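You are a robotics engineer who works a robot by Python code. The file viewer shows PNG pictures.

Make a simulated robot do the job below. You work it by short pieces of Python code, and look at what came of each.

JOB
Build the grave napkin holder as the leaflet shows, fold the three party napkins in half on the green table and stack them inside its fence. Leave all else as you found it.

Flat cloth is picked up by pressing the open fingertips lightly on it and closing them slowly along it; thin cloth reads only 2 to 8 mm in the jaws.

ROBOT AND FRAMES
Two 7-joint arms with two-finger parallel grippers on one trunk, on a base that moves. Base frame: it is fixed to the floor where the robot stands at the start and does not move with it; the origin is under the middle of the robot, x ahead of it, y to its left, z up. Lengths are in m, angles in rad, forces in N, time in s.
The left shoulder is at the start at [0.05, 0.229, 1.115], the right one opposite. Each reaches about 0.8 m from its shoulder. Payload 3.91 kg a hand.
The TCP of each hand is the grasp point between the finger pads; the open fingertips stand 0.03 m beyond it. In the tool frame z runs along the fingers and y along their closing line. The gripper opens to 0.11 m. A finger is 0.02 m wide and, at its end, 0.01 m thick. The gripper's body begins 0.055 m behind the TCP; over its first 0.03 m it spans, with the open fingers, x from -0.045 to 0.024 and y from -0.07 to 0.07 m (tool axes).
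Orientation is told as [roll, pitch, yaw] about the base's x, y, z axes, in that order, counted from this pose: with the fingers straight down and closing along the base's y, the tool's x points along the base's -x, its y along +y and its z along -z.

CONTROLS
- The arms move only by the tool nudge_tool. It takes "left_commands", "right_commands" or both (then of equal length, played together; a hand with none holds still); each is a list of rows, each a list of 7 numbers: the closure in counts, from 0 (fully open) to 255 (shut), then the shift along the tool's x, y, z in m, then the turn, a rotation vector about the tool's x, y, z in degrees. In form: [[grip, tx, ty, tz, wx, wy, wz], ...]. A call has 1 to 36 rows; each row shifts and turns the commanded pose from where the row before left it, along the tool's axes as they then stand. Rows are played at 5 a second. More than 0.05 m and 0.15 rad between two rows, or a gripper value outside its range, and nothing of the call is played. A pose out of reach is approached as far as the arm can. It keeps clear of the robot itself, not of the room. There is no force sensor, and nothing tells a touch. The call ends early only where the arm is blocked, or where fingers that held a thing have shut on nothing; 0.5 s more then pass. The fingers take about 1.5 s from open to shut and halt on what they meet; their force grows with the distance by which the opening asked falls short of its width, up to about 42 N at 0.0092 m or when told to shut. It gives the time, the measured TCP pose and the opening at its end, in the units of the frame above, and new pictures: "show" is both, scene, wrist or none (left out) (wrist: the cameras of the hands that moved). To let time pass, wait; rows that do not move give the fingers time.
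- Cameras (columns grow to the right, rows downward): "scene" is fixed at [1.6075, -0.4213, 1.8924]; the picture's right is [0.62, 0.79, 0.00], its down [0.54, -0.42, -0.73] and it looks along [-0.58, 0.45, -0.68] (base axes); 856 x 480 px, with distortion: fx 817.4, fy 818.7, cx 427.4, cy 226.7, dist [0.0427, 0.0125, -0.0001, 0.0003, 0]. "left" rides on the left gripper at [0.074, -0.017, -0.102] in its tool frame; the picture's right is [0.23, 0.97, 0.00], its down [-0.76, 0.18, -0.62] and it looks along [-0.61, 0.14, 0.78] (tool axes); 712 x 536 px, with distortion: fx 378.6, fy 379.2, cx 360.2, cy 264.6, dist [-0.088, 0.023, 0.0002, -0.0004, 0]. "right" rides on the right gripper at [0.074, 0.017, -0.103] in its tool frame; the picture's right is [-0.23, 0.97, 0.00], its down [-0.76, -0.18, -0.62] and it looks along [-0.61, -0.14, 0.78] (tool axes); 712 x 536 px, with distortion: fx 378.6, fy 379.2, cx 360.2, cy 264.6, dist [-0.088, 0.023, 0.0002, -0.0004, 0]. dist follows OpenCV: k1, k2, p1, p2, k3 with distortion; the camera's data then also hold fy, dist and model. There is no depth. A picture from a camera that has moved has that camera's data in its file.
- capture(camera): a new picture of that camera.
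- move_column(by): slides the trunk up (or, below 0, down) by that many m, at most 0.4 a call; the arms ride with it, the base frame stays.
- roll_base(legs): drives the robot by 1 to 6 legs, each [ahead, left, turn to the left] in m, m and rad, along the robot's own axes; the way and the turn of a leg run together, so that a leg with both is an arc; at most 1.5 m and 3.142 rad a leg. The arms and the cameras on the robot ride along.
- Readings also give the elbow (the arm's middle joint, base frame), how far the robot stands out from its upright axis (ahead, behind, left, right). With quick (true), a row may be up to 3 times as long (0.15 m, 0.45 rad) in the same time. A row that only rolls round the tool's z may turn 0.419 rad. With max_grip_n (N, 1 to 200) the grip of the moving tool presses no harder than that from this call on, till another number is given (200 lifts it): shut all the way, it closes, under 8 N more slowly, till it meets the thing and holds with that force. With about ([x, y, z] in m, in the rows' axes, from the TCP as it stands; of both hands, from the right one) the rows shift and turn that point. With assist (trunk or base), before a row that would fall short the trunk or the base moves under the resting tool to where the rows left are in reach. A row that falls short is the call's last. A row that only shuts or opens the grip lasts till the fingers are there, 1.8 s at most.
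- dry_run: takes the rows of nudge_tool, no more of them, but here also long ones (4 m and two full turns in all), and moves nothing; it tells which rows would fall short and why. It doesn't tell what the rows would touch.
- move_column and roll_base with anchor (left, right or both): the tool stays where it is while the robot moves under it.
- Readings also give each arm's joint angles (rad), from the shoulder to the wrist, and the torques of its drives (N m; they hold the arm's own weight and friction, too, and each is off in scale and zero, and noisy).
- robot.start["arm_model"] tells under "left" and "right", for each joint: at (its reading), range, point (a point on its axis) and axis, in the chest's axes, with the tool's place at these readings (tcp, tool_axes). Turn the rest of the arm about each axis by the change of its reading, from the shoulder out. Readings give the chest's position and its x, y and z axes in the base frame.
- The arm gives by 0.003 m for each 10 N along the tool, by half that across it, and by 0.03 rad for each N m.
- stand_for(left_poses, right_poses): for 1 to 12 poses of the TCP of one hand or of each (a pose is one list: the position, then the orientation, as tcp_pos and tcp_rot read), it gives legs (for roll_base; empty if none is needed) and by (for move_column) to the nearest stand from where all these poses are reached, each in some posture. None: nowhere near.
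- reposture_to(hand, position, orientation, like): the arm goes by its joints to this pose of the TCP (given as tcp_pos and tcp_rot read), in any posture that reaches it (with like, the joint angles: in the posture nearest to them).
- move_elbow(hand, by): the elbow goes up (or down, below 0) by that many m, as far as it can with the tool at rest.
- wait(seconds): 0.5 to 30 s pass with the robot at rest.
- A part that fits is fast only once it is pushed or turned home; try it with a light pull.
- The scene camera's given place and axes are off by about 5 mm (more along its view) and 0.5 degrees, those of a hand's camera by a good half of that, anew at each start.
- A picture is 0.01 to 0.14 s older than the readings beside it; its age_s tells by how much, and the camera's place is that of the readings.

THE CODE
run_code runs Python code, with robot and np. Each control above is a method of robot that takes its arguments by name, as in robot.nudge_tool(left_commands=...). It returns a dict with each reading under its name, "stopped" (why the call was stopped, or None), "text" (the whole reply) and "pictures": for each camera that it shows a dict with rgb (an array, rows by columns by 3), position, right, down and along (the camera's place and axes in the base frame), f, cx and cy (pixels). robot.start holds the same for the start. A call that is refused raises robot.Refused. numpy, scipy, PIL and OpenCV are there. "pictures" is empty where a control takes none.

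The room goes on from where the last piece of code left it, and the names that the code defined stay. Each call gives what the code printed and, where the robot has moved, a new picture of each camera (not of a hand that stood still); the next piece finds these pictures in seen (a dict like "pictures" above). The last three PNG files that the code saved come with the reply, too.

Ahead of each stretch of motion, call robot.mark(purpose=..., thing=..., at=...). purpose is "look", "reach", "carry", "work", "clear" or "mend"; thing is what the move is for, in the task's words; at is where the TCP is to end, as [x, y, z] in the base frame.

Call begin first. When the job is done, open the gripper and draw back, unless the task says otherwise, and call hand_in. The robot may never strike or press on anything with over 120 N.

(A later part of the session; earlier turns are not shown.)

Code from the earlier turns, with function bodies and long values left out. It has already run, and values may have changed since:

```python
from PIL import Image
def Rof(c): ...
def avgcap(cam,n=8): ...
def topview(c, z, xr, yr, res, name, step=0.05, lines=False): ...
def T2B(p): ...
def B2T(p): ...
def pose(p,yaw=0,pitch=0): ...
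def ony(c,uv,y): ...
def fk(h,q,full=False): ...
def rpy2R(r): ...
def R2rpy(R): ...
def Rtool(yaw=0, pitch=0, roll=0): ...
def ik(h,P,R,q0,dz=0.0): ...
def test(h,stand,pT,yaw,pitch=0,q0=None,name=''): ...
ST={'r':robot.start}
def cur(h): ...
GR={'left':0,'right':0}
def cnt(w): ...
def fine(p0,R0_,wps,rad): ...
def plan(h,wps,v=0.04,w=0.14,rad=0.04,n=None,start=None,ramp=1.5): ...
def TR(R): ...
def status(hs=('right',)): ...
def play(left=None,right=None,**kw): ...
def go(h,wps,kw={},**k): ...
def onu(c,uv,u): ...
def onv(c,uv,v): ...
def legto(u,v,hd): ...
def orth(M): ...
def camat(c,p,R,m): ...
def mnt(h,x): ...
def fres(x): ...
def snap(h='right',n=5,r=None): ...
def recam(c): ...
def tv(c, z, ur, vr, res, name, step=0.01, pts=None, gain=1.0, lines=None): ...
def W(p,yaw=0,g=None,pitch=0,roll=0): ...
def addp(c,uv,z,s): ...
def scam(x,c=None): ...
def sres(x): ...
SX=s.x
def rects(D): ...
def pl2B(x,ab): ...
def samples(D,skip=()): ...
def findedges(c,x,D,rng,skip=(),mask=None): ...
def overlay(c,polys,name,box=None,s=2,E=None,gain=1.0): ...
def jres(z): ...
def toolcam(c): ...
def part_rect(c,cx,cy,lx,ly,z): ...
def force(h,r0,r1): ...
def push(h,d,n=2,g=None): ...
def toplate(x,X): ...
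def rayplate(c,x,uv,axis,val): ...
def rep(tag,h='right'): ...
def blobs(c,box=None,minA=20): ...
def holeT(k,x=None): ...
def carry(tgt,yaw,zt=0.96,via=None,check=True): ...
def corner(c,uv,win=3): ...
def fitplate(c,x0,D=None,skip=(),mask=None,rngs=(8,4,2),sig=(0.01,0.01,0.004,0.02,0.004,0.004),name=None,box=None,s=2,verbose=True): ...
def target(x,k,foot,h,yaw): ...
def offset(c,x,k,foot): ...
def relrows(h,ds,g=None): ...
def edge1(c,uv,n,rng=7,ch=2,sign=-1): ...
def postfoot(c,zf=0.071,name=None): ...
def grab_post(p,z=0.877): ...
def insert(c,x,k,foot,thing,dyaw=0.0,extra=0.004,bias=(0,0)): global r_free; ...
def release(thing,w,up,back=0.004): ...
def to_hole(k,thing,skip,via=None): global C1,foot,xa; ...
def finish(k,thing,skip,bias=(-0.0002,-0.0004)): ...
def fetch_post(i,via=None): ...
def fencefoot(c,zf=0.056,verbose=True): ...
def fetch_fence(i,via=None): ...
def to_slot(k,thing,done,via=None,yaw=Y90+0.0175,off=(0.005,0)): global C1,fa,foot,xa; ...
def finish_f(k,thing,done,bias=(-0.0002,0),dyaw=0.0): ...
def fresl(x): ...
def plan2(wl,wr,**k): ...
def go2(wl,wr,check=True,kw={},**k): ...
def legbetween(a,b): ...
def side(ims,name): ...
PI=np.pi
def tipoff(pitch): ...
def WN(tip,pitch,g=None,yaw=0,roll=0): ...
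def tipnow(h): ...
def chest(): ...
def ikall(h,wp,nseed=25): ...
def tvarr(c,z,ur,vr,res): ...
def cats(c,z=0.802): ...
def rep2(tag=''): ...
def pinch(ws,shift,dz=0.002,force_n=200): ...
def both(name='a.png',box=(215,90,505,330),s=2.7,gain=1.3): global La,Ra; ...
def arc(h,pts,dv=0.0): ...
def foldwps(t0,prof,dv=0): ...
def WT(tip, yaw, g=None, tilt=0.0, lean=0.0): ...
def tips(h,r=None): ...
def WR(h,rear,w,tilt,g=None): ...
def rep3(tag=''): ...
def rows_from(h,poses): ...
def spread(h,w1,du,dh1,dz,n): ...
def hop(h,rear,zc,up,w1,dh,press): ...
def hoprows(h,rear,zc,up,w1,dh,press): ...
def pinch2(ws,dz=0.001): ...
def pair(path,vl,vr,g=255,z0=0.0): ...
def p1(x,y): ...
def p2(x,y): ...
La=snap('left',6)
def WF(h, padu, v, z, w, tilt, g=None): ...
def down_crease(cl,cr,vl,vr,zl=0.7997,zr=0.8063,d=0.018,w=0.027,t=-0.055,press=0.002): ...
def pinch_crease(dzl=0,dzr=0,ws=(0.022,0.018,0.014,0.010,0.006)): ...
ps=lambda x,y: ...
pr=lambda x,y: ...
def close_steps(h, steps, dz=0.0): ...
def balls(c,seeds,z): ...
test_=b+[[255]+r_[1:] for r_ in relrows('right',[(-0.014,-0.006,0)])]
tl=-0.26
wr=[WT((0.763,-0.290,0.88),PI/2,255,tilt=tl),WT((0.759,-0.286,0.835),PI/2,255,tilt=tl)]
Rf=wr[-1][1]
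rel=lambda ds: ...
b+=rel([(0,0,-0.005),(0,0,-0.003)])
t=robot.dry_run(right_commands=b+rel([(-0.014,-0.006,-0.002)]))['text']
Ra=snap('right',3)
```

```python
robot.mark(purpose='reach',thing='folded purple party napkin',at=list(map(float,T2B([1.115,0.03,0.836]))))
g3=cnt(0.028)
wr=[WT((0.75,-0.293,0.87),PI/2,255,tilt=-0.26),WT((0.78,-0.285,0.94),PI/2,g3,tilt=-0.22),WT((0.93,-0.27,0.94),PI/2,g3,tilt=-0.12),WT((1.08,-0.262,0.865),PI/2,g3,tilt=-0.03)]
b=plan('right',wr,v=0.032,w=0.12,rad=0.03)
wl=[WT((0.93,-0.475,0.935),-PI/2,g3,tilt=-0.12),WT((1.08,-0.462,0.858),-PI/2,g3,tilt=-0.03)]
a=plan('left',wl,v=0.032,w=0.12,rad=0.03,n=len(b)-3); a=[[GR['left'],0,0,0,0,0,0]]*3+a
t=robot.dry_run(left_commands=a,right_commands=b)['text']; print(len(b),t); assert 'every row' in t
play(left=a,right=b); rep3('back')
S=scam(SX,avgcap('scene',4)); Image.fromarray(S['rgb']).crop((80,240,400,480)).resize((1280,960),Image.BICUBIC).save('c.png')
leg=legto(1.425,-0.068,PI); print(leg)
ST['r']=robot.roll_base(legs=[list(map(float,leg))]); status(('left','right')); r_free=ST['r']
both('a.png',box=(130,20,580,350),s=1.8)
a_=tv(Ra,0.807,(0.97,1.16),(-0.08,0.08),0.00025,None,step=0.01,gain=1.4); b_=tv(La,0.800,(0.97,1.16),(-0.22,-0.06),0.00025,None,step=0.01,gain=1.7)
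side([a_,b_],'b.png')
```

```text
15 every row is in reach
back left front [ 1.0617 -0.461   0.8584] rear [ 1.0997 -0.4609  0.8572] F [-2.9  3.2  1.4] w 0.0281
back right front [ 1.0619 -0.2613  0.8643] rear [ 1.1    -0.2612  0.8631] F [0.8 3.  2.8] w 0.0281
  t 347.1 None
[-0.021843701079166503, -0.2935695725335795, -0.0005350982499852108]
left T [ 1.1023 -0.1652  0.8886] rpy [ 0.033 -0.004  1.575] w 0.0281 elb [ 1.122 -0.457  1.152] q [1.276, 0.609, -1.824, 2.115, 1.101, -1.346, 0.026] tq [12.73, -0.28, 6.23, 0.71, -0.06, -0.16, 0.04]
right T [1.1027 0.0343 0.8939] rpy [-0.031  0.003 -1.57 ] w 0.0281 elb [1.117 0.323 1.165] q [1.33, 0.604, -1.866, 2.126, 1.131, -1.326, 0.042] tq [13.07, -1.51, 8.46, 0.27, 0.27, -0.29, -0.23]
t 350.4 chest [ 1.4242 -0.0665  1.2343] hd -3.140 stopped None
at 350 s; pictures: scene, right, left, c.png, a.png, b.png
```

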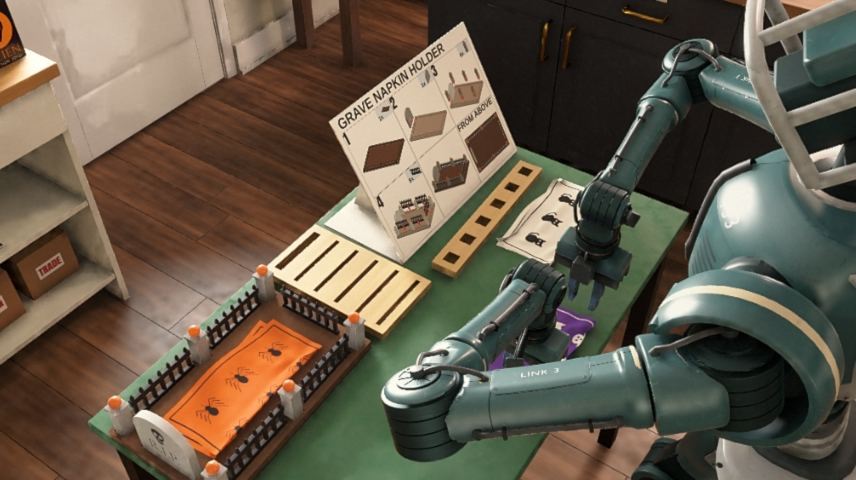

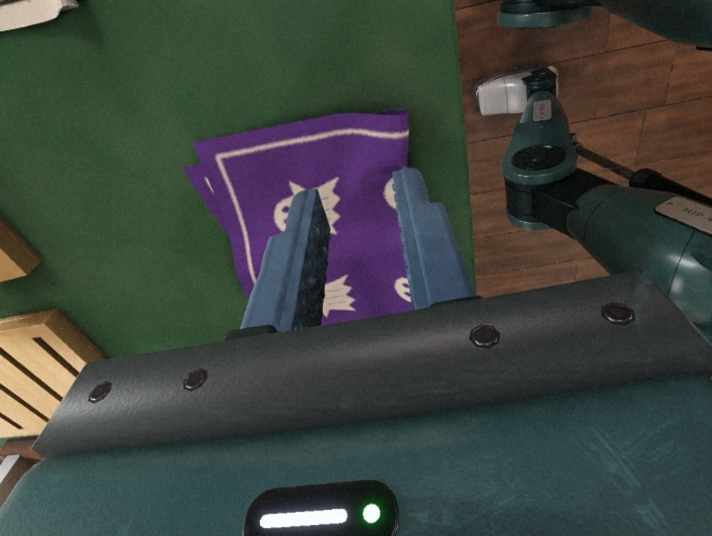

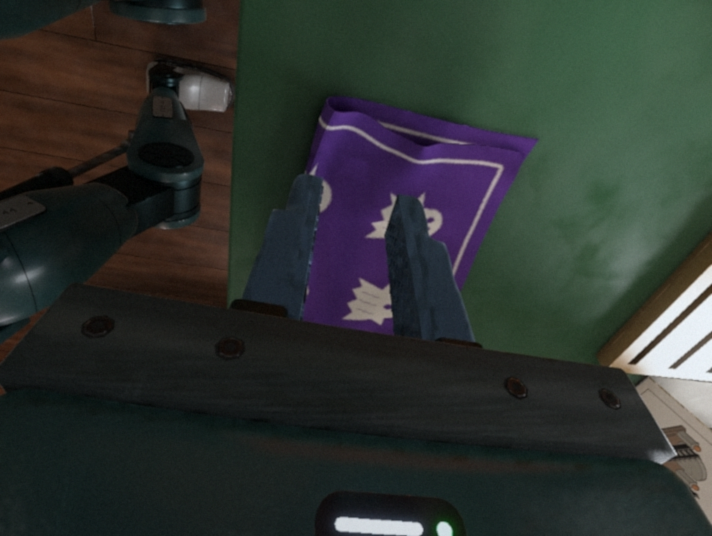

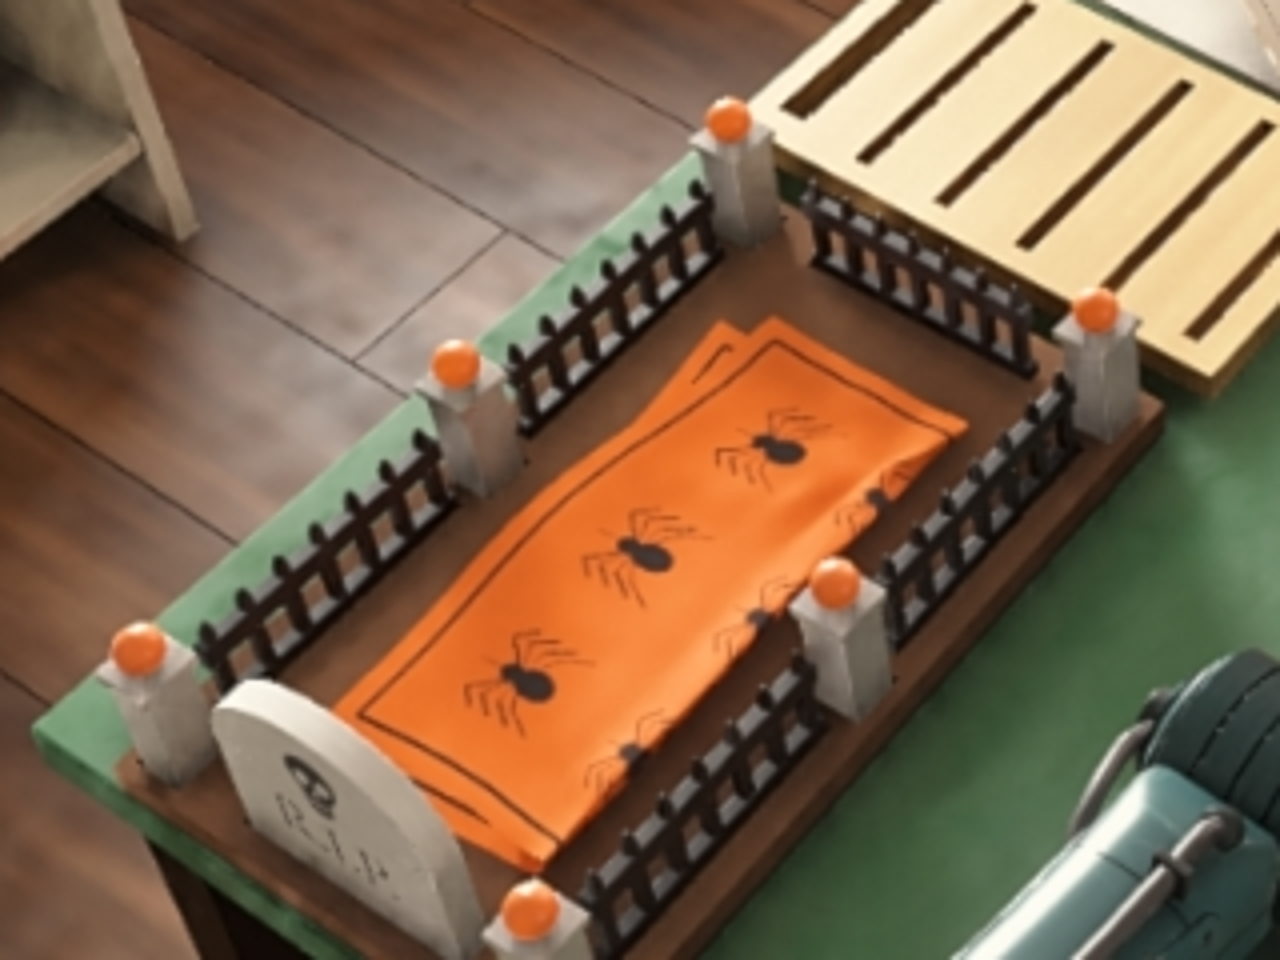

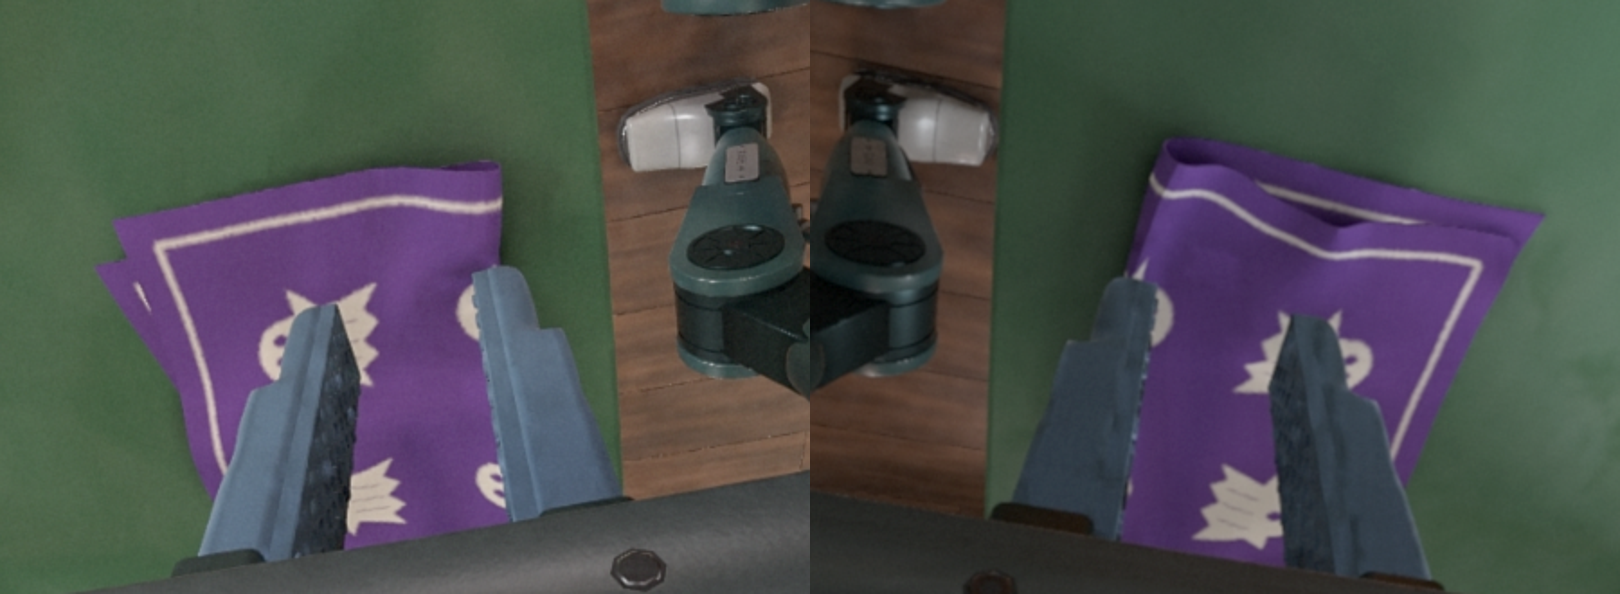

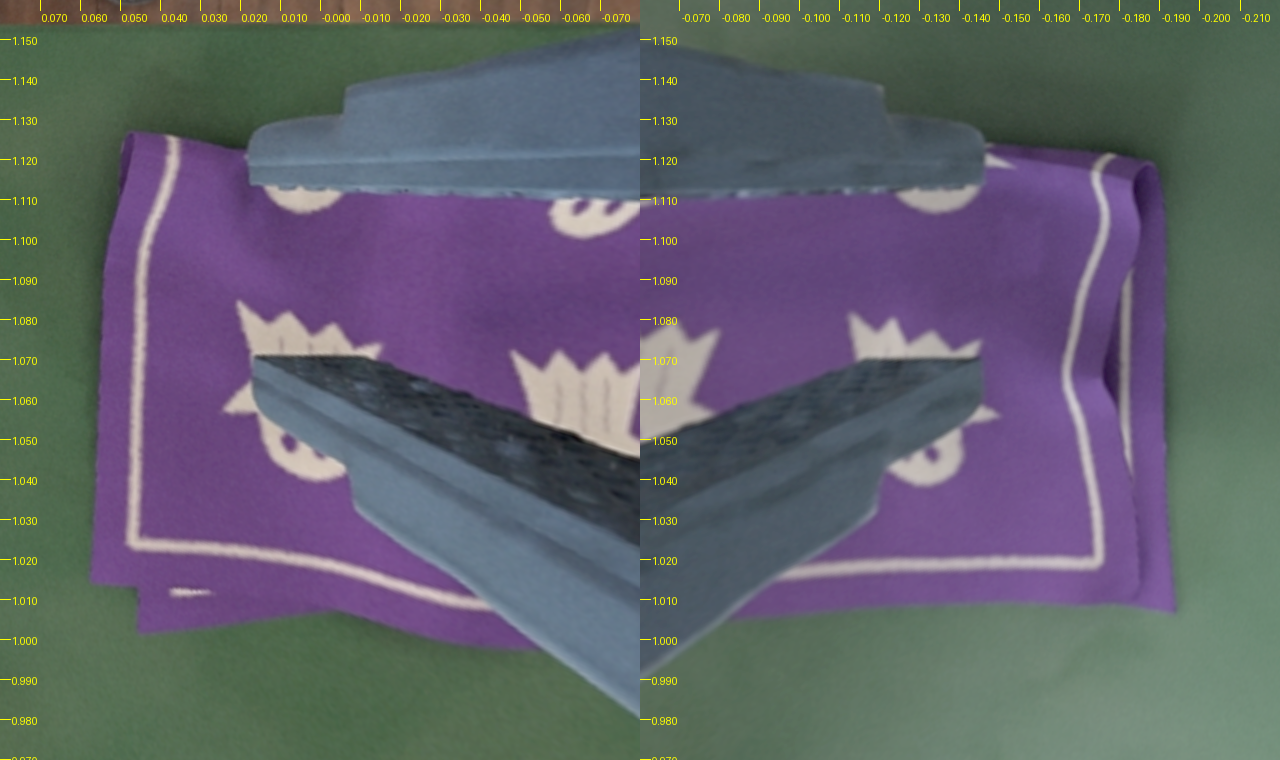

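```python
down_crease(1.1215-0.003,1.1245,-0.166,0.030,zl=0.7997,zr=0.8053,d=0.020,w=0.028,t=-0.035,press=0.0018)
def moves2(sl,sr,dzl=0,dzr=0,dvl=0,dvr=0):
    out=[]
    for h,steps,dz,dv in (('left',sl,dzl,dvl),('right',sr,dzr,dvr)):
        w=ST['r'][h+'_width']; a=[]
        for i,(df,dr) in enumerate(steps):
            w+=dr-df; a+=relrows(h,[((df+dr)/2,dv/len(steps),dz if i==0 else 0)],g=cnt(w))
        out.append(a)
    return out
a,b=moves2([(-0.0012,-0.0012)]*4,[(-0.004,-0.003)]*4,dvr=-0.004)
play(left=a,right=b); rep3('fwd')
both('a.png',box=(130,40,520,330),s=2.05)
a_=tv(Ra,0.807,(0.97,1.16),(-0.08,0.08),0.00025,None,step=0.01,gain=1.4); b_=tv(La,0.800,(0.97,1.16),(-0.22,-0.06),0.00025,None,step=0.01,gain=1.7)
side([a_,b_],'b.png')
```

```text
7 every row is in reach
down left front [ 1.0936 -0.1648  0.8003] rear [ 1.1317 -0.1647  0.799 ] F [ 1.9  0.4 -4.6] w 0.0281
down right front [1.0992 0.0305 0.8051] rear [1.1373 0.0305 0.8037] F [ 3.9  2.6 -3. ] w 0.0281
  t 352.1 None
fwd left front [ 1.0917 -0.1648  0.8001] rear [ 1.1298 -0.1648  0.7989] F [-1.  -4.5  1.3] w 0.0281
fwd right front [1.0851 0.0261 0.8055] rear [1.1261 0.026  0.8039] F [1.3 1.6 1.5] w 0.031
  t 353.4 None
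at 353 s; pictures: scene, right, left, a.png, b.png
```

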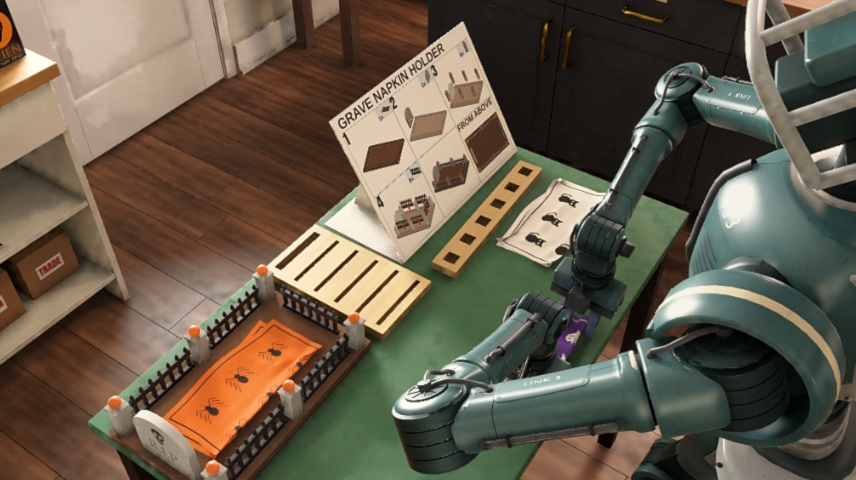

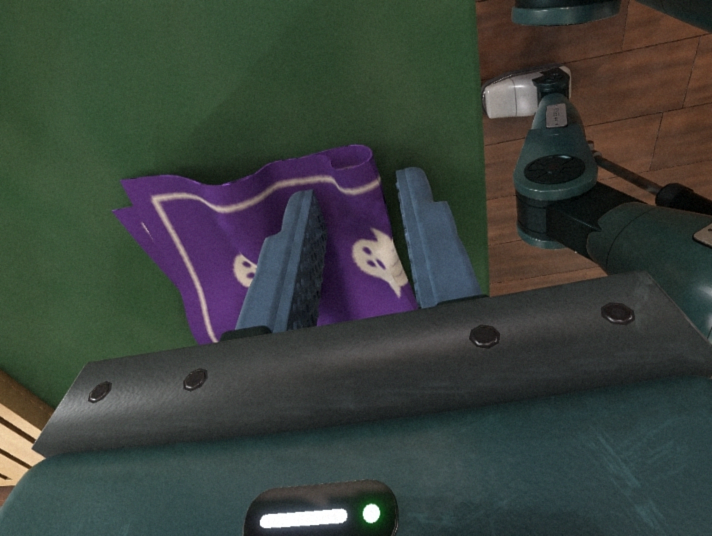

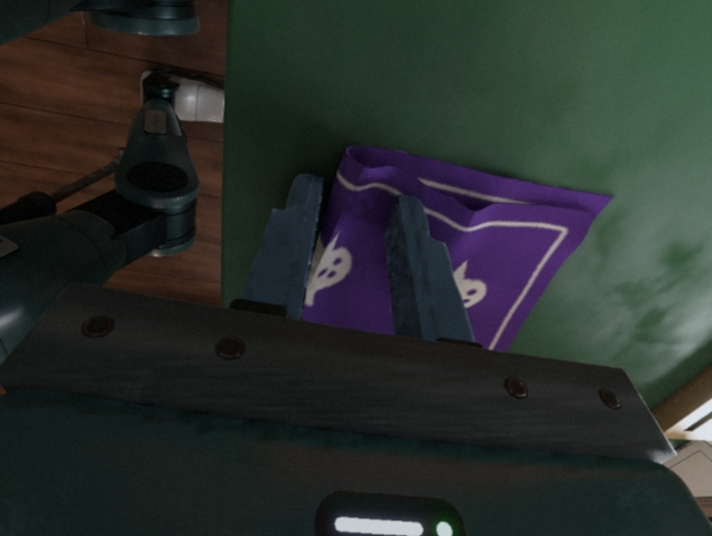

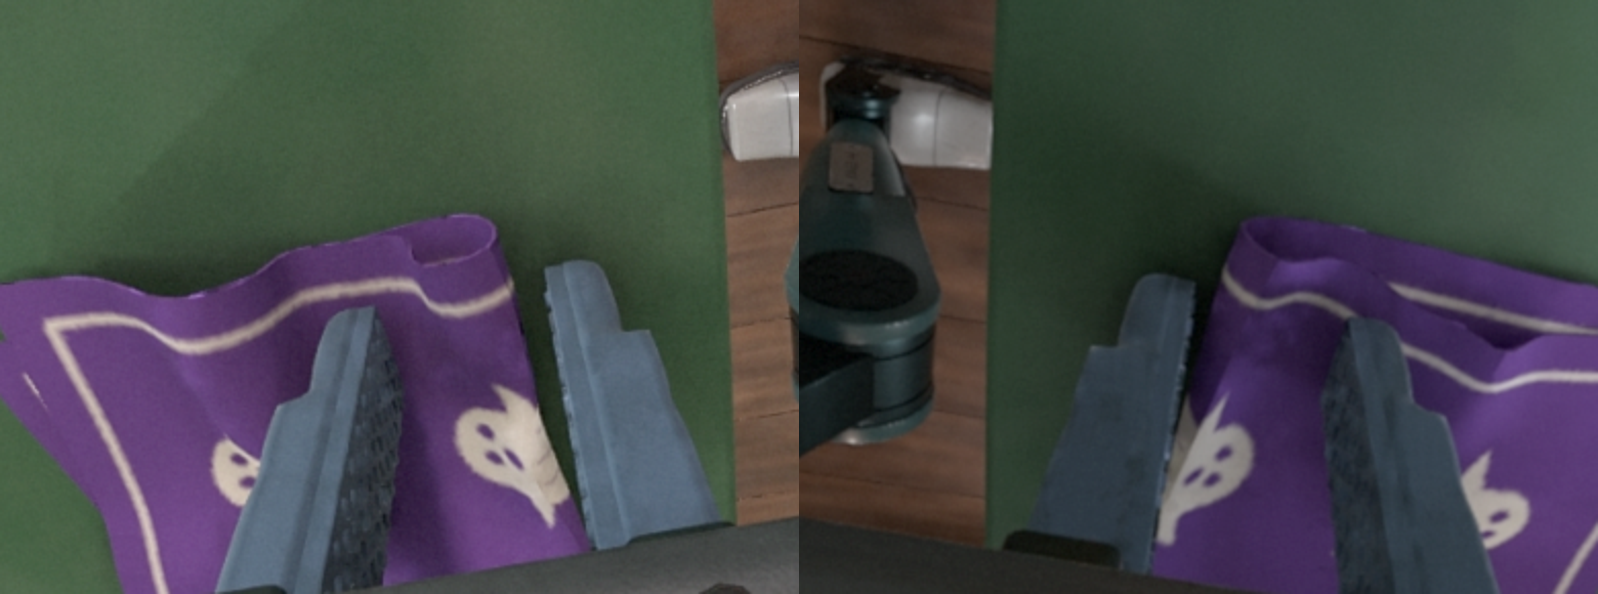

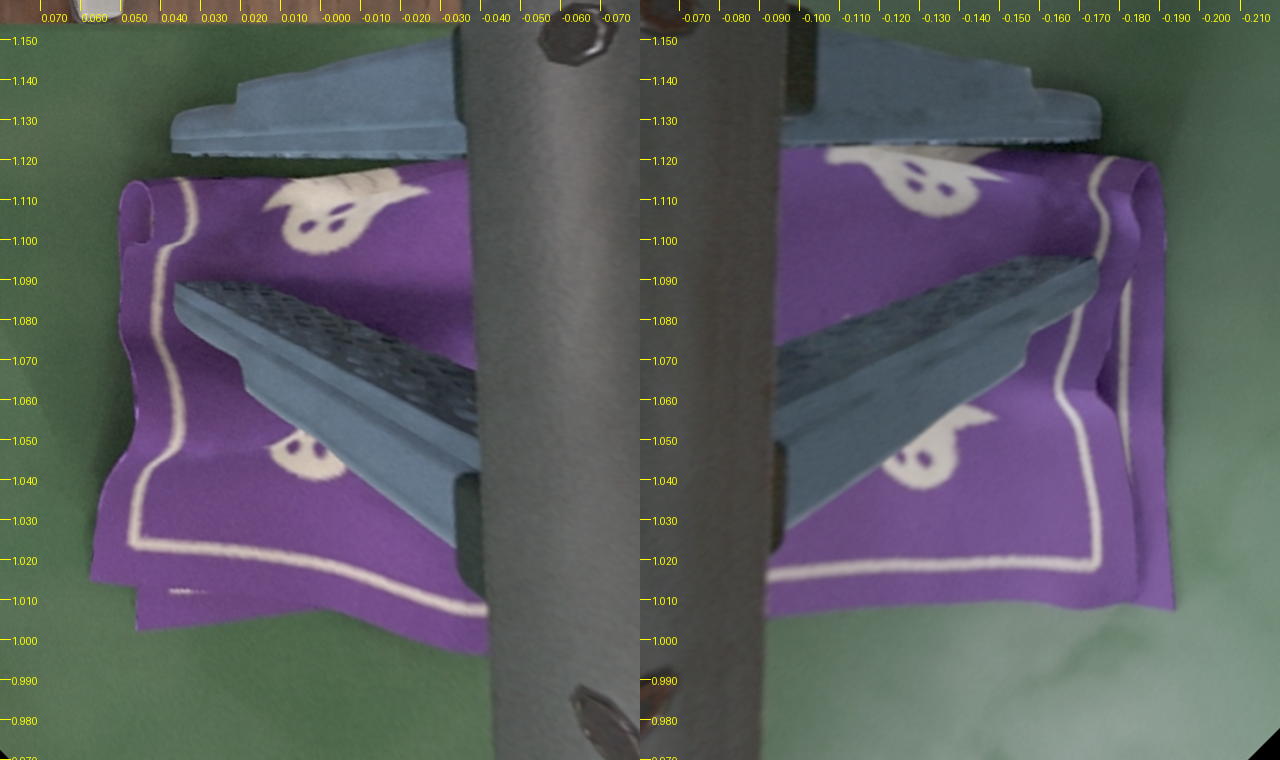

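```python
a,b=moves2([(0.001,-0.003),(0.001,-0.003),(0,-0.004),(0,-0.003),(0,-0.004),(0,-0.004)],[(0.001,-0.004),(0.002,-0.003),(0,-0.004),(0,-0.004),(0,-0.004),(0,-0.004)],dzl=-0.0005,dzr=-0.001)
a+=relrows('left',[(-0.001,0,0)],g=255)+[[255,0,0,0,0,0,0]]; b+=relrows('right',[(-0.001,0,0)],g=255)+[[255,0,0,0,0,0,0]]
play(left=a,right=b); rep3('pinch')
both('a.png',box=(200,80,520,300),s=2.5)
a_=tv(Ra,0.807,(0.97,1.16),(-0.08,0.08),0.00025,None,step=0.01,gain=1.4); b_=tv(La,0.800,(0.97,1.16),(-0.22,-0.06),0.00025,None,step=0.01,gain=1.7)
side([a_,b_],'b.png')
```

```text
pinch left front [ 1.0948 -0.1649  0.7999] rear [ 1.1068 -0.1649  0.7995] F [-2.4 -1.4 -3.1] w 0.002
pinch right front [1.0881 0.0252 0.8054] rear [1.1047 0.0252 0.8049] F [-2.2  3.8 -2.9] w 0.0066
  t 360.0 None
at 360 s; pictures: scene, right, left, a.png, b.png
```

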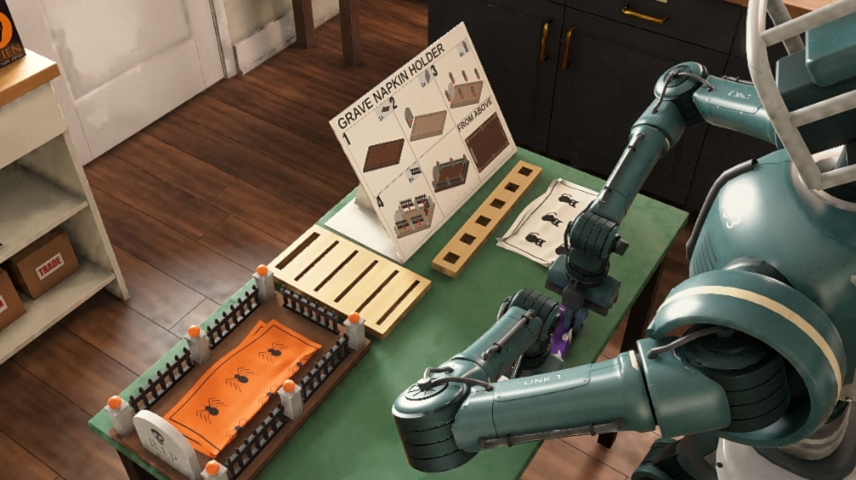

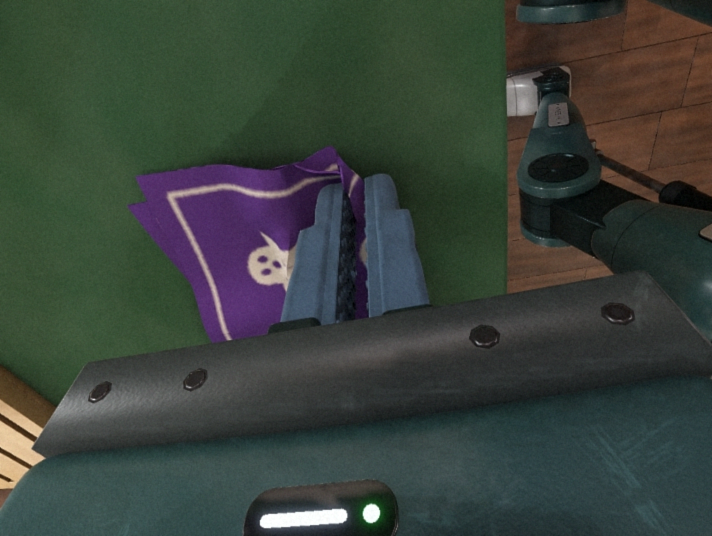

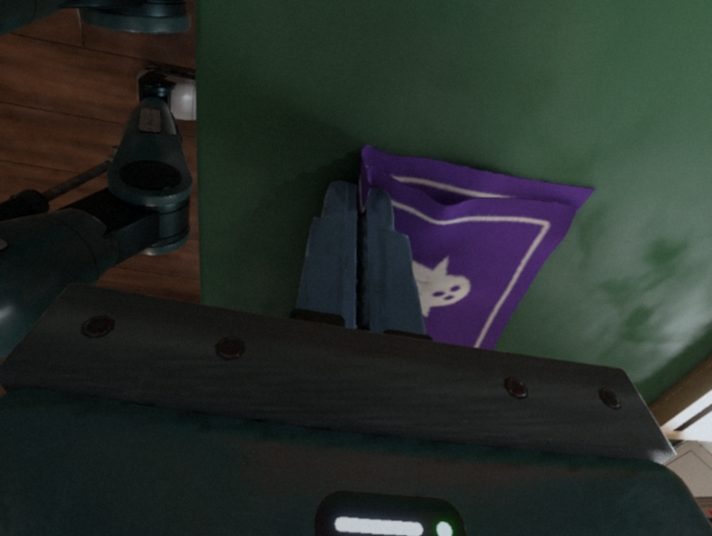

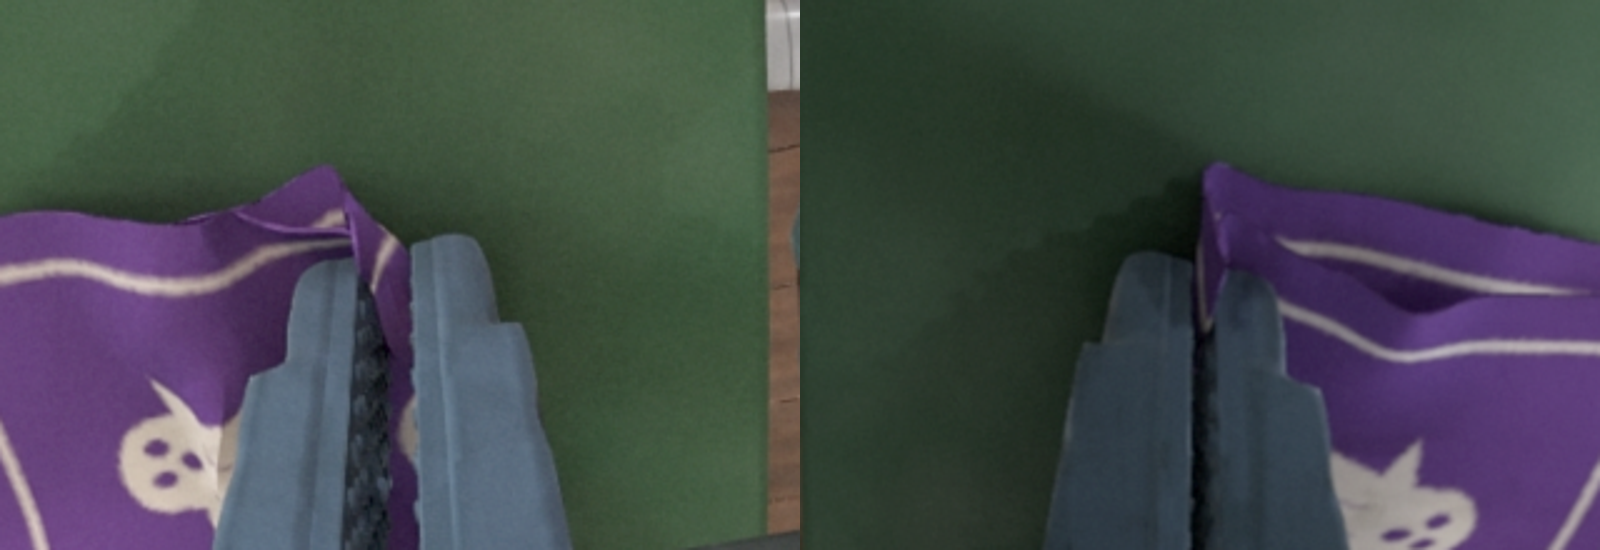

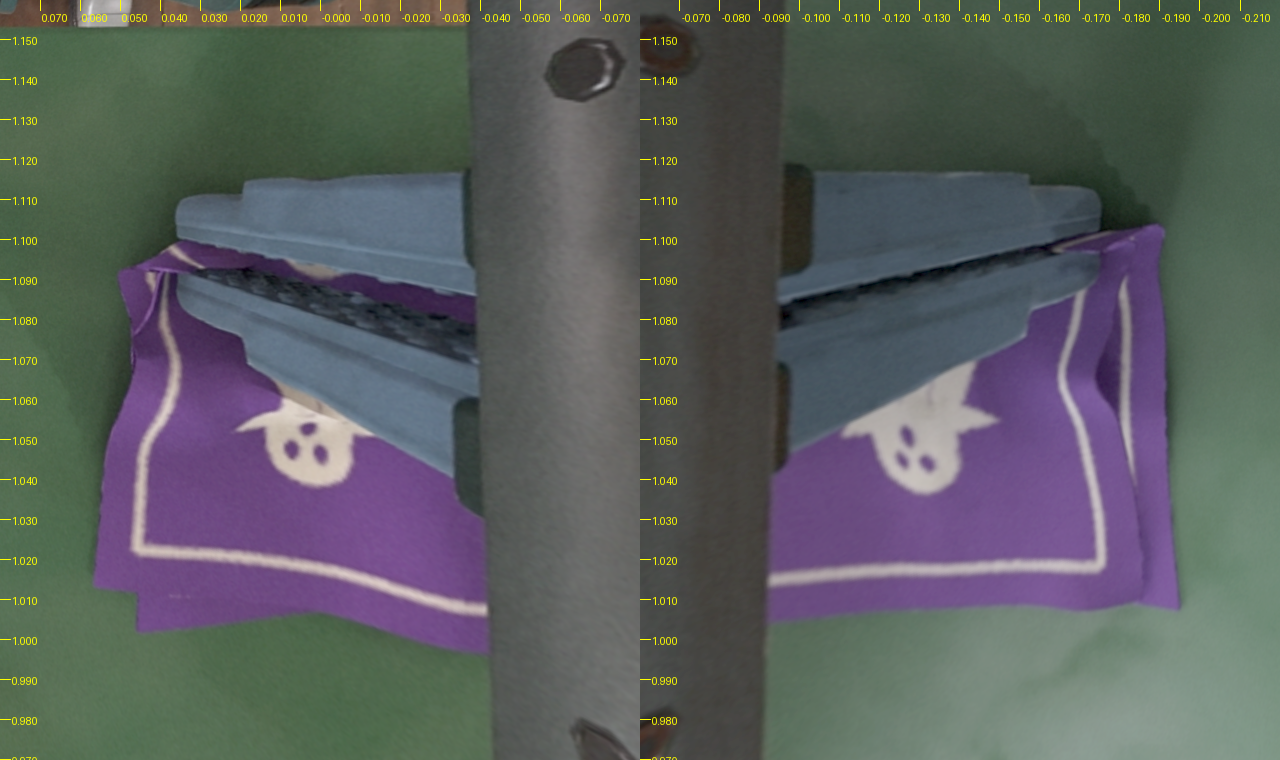

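```python
robot.mark(purpose='carry',thing='folded purple party napkin',at=list(map(float,T2B([0.78,-0.29,0.872]))))
ds=[(0,0,0.002),(0,0,0.003),(0,0,0.004),(-0.001,0,0.007),(-0.002,0,0.011)]
sl=WT((1.098,-0.165,0.825),-PI/2,255,tilt=-0.035); sr=WT((1.093,0.026,0.830),PI/2,255,tilt=-0.035)
wl=[WT((1.085,-0.165,0.88),-PI/2,255,tilt=-0.04),WT((1.045,-0.165,0.95),-PI/2,255,tilt=-0.06),WT((0.99,-0.165,1.0),-PI/2,255,tilt=-0.12)]
wr=[WT((1.081,0.026,0.887),PI/2,255,tilt=-0.04),WT((1.041,0.026,0.957),PI/2,255,tilt=-0.06),WT((0.986,0.026,1.007),PI/2,255,tilt=-0.12)]
play(left=relrows('left',ds,g=255),right=relrows('right',ds,g=255)); rep3('lift0')
if not ST['r']['stopped']:
    go2(wl,wr,v=0.02,w=0.1,rad=0.03); rep3('lift')
both('a.png',box=(180,20,540,330),s=2.2)
S=scam(SX,avgcap('scene',2)); Image.fromarray(S['rgb']).crop((380,140,660,400)).resize((1120,1040),Image.BICUBIC).save('c.png')
```

```text
lift0 left front [ 1.0881 -0.1656  0.8244] rear [ 1.1001 -0.1656  0.824 ] F [ 1.2 -1.4  3.3] w 0.002
lift0 right front [1.0846 0.0267 0.8297] rear [1.0966 0.0267 0.8293] F [0.5 1.8 0.7] w 0.002
  t 361.5 None
12 every row is in reach
lift left front [ 0.9843 -0.1645  1.0008] rear [ 0.9962 -0.1645  0.9993] F [-3.4 -0.5  4.2] w 0.002
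lift right front [0.9805 0.026  1.0077] rear [0.9924 0.026  1.0062] F [-3.3  0.5  4.1] w 0.002
  t 364.4 None
at 365 s; pictures: scene, right, left, a.png, c.png
```

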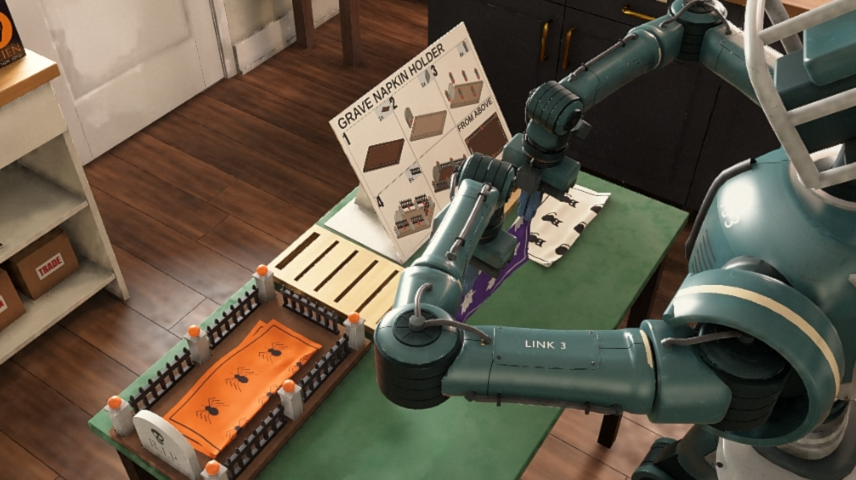

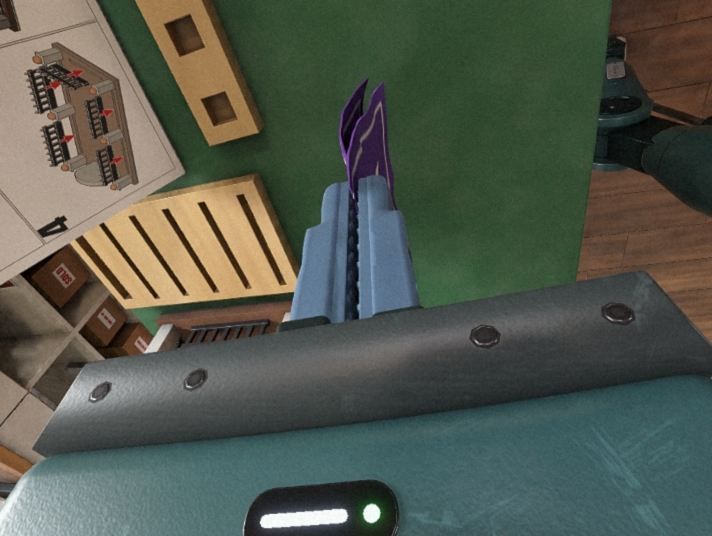

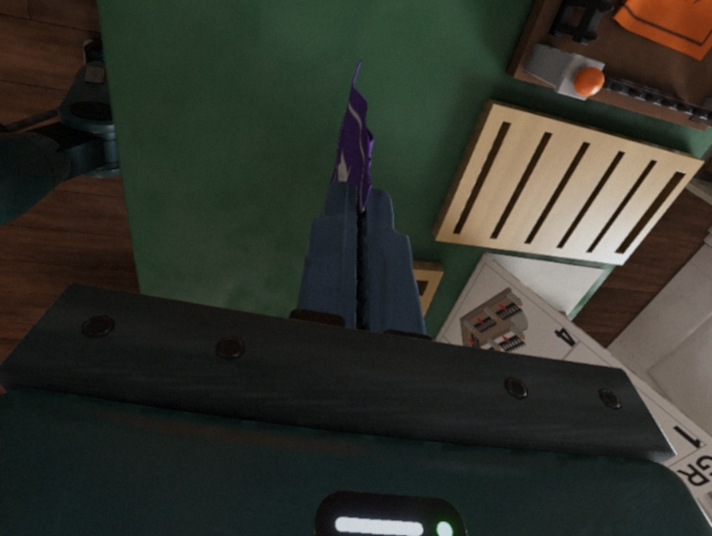

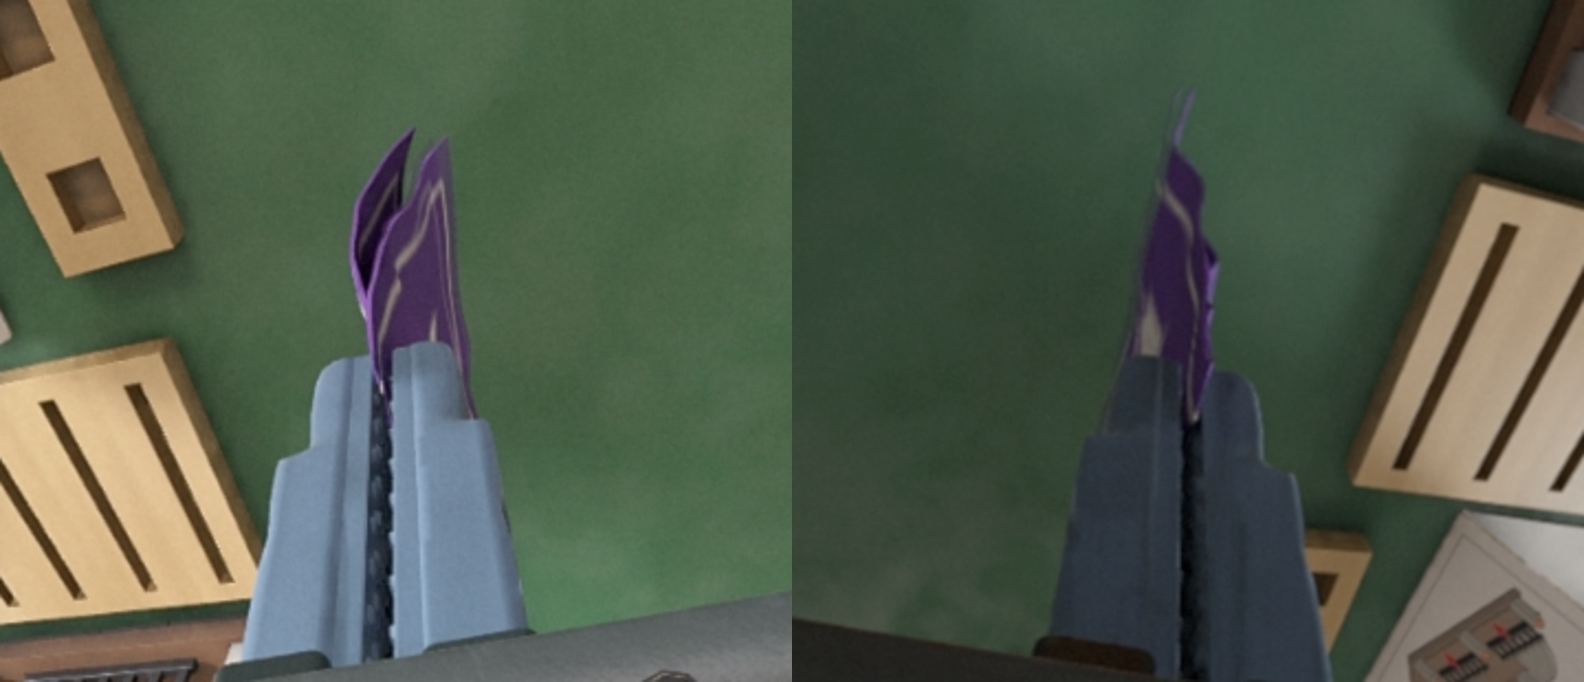

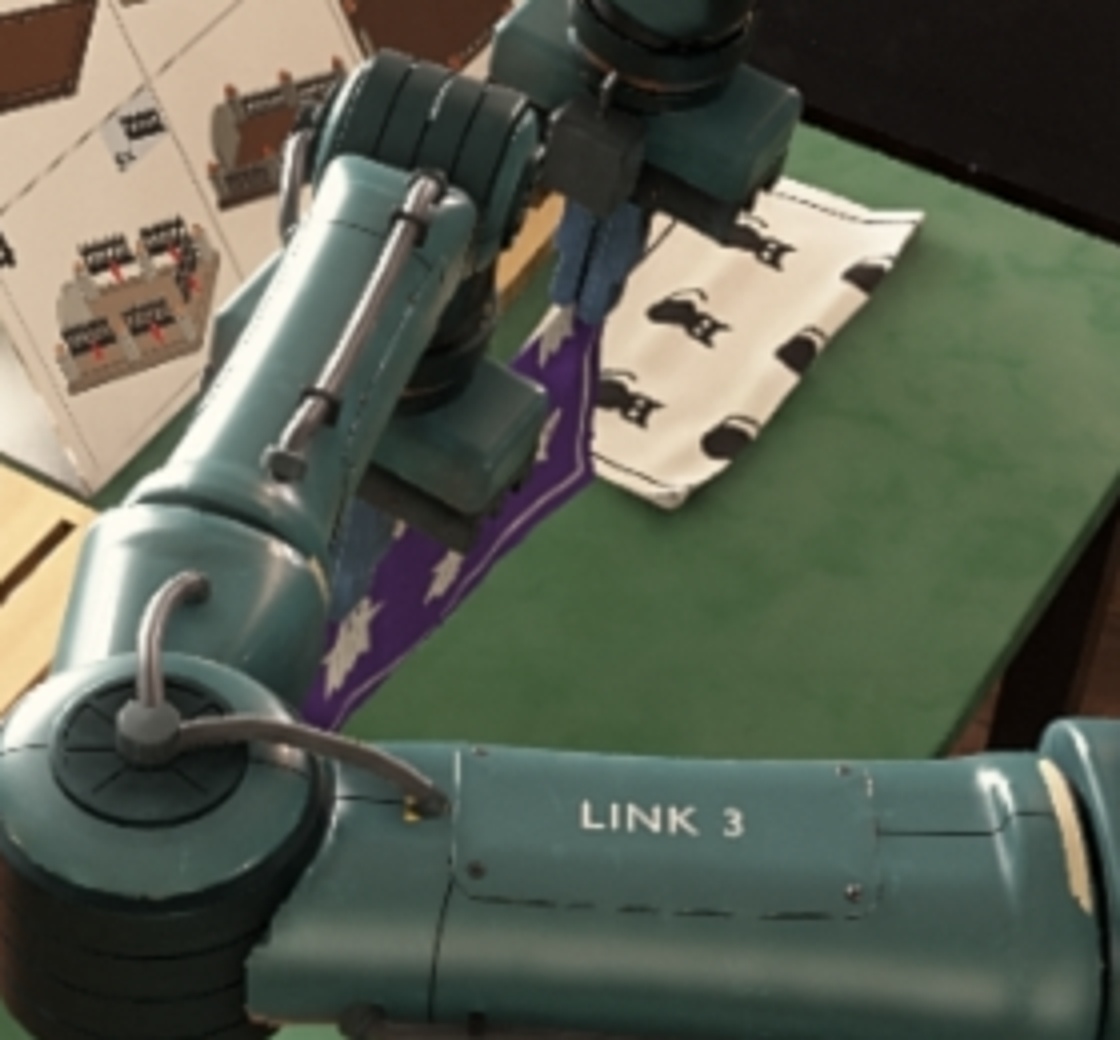

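```python
leg=legto(1.403,-0.340,PI); print(leg)
ST['r']=robot.roll_base(legs=[list(map(float,leg))]); status(('left','right')); r_free=ST['r']
both('a.png',box=(0,0,712,400),s=1.15)
a_=tv(Ra,0.8255,(0.58,0.90),(-0.58,-0.18),0.0005,None,step=0.02,gain=1.3); b_=tv(La,0.8188,(0.58,0.90),(-0.58,-0.18),0.0005,None,step=0.02,gain=1.8)
side([a_,b_],'b.png')
```

```text
[0.021489907103678485, 0.274066597154469, -0.0005350982499852108]
left T [ 0.9724 -0.4416  1.0297] rpy [0.122 0.    1.57 ] w 0.002 elb [ 1.084 -0.728  1.229] q [1.552, 0.59, -1.604, 1.927, 1.424, -1.508, -0.227] tq [15.94, -0.96, 7.73, -0.63, -0.17, -0.27, 0.06]
right T [ 0.9689 -0.2511  1.0369] rpy [-0.124  0.002 -1.574] w 0.002 elb [1.081 0.035 1.243] q [1.607, 0.567, -1.644, 1.906, 1.463, -1.484, -0.223] tq [15.42, -0.95, 9.98, -0.72, 0.14, -0.14, -0.19]
t 368.2 chest [ 1.403  -0.344   1.2349] hd -3.140 stopped None
at 368 s; pictures: scene, right, left, a.png, b.png
```

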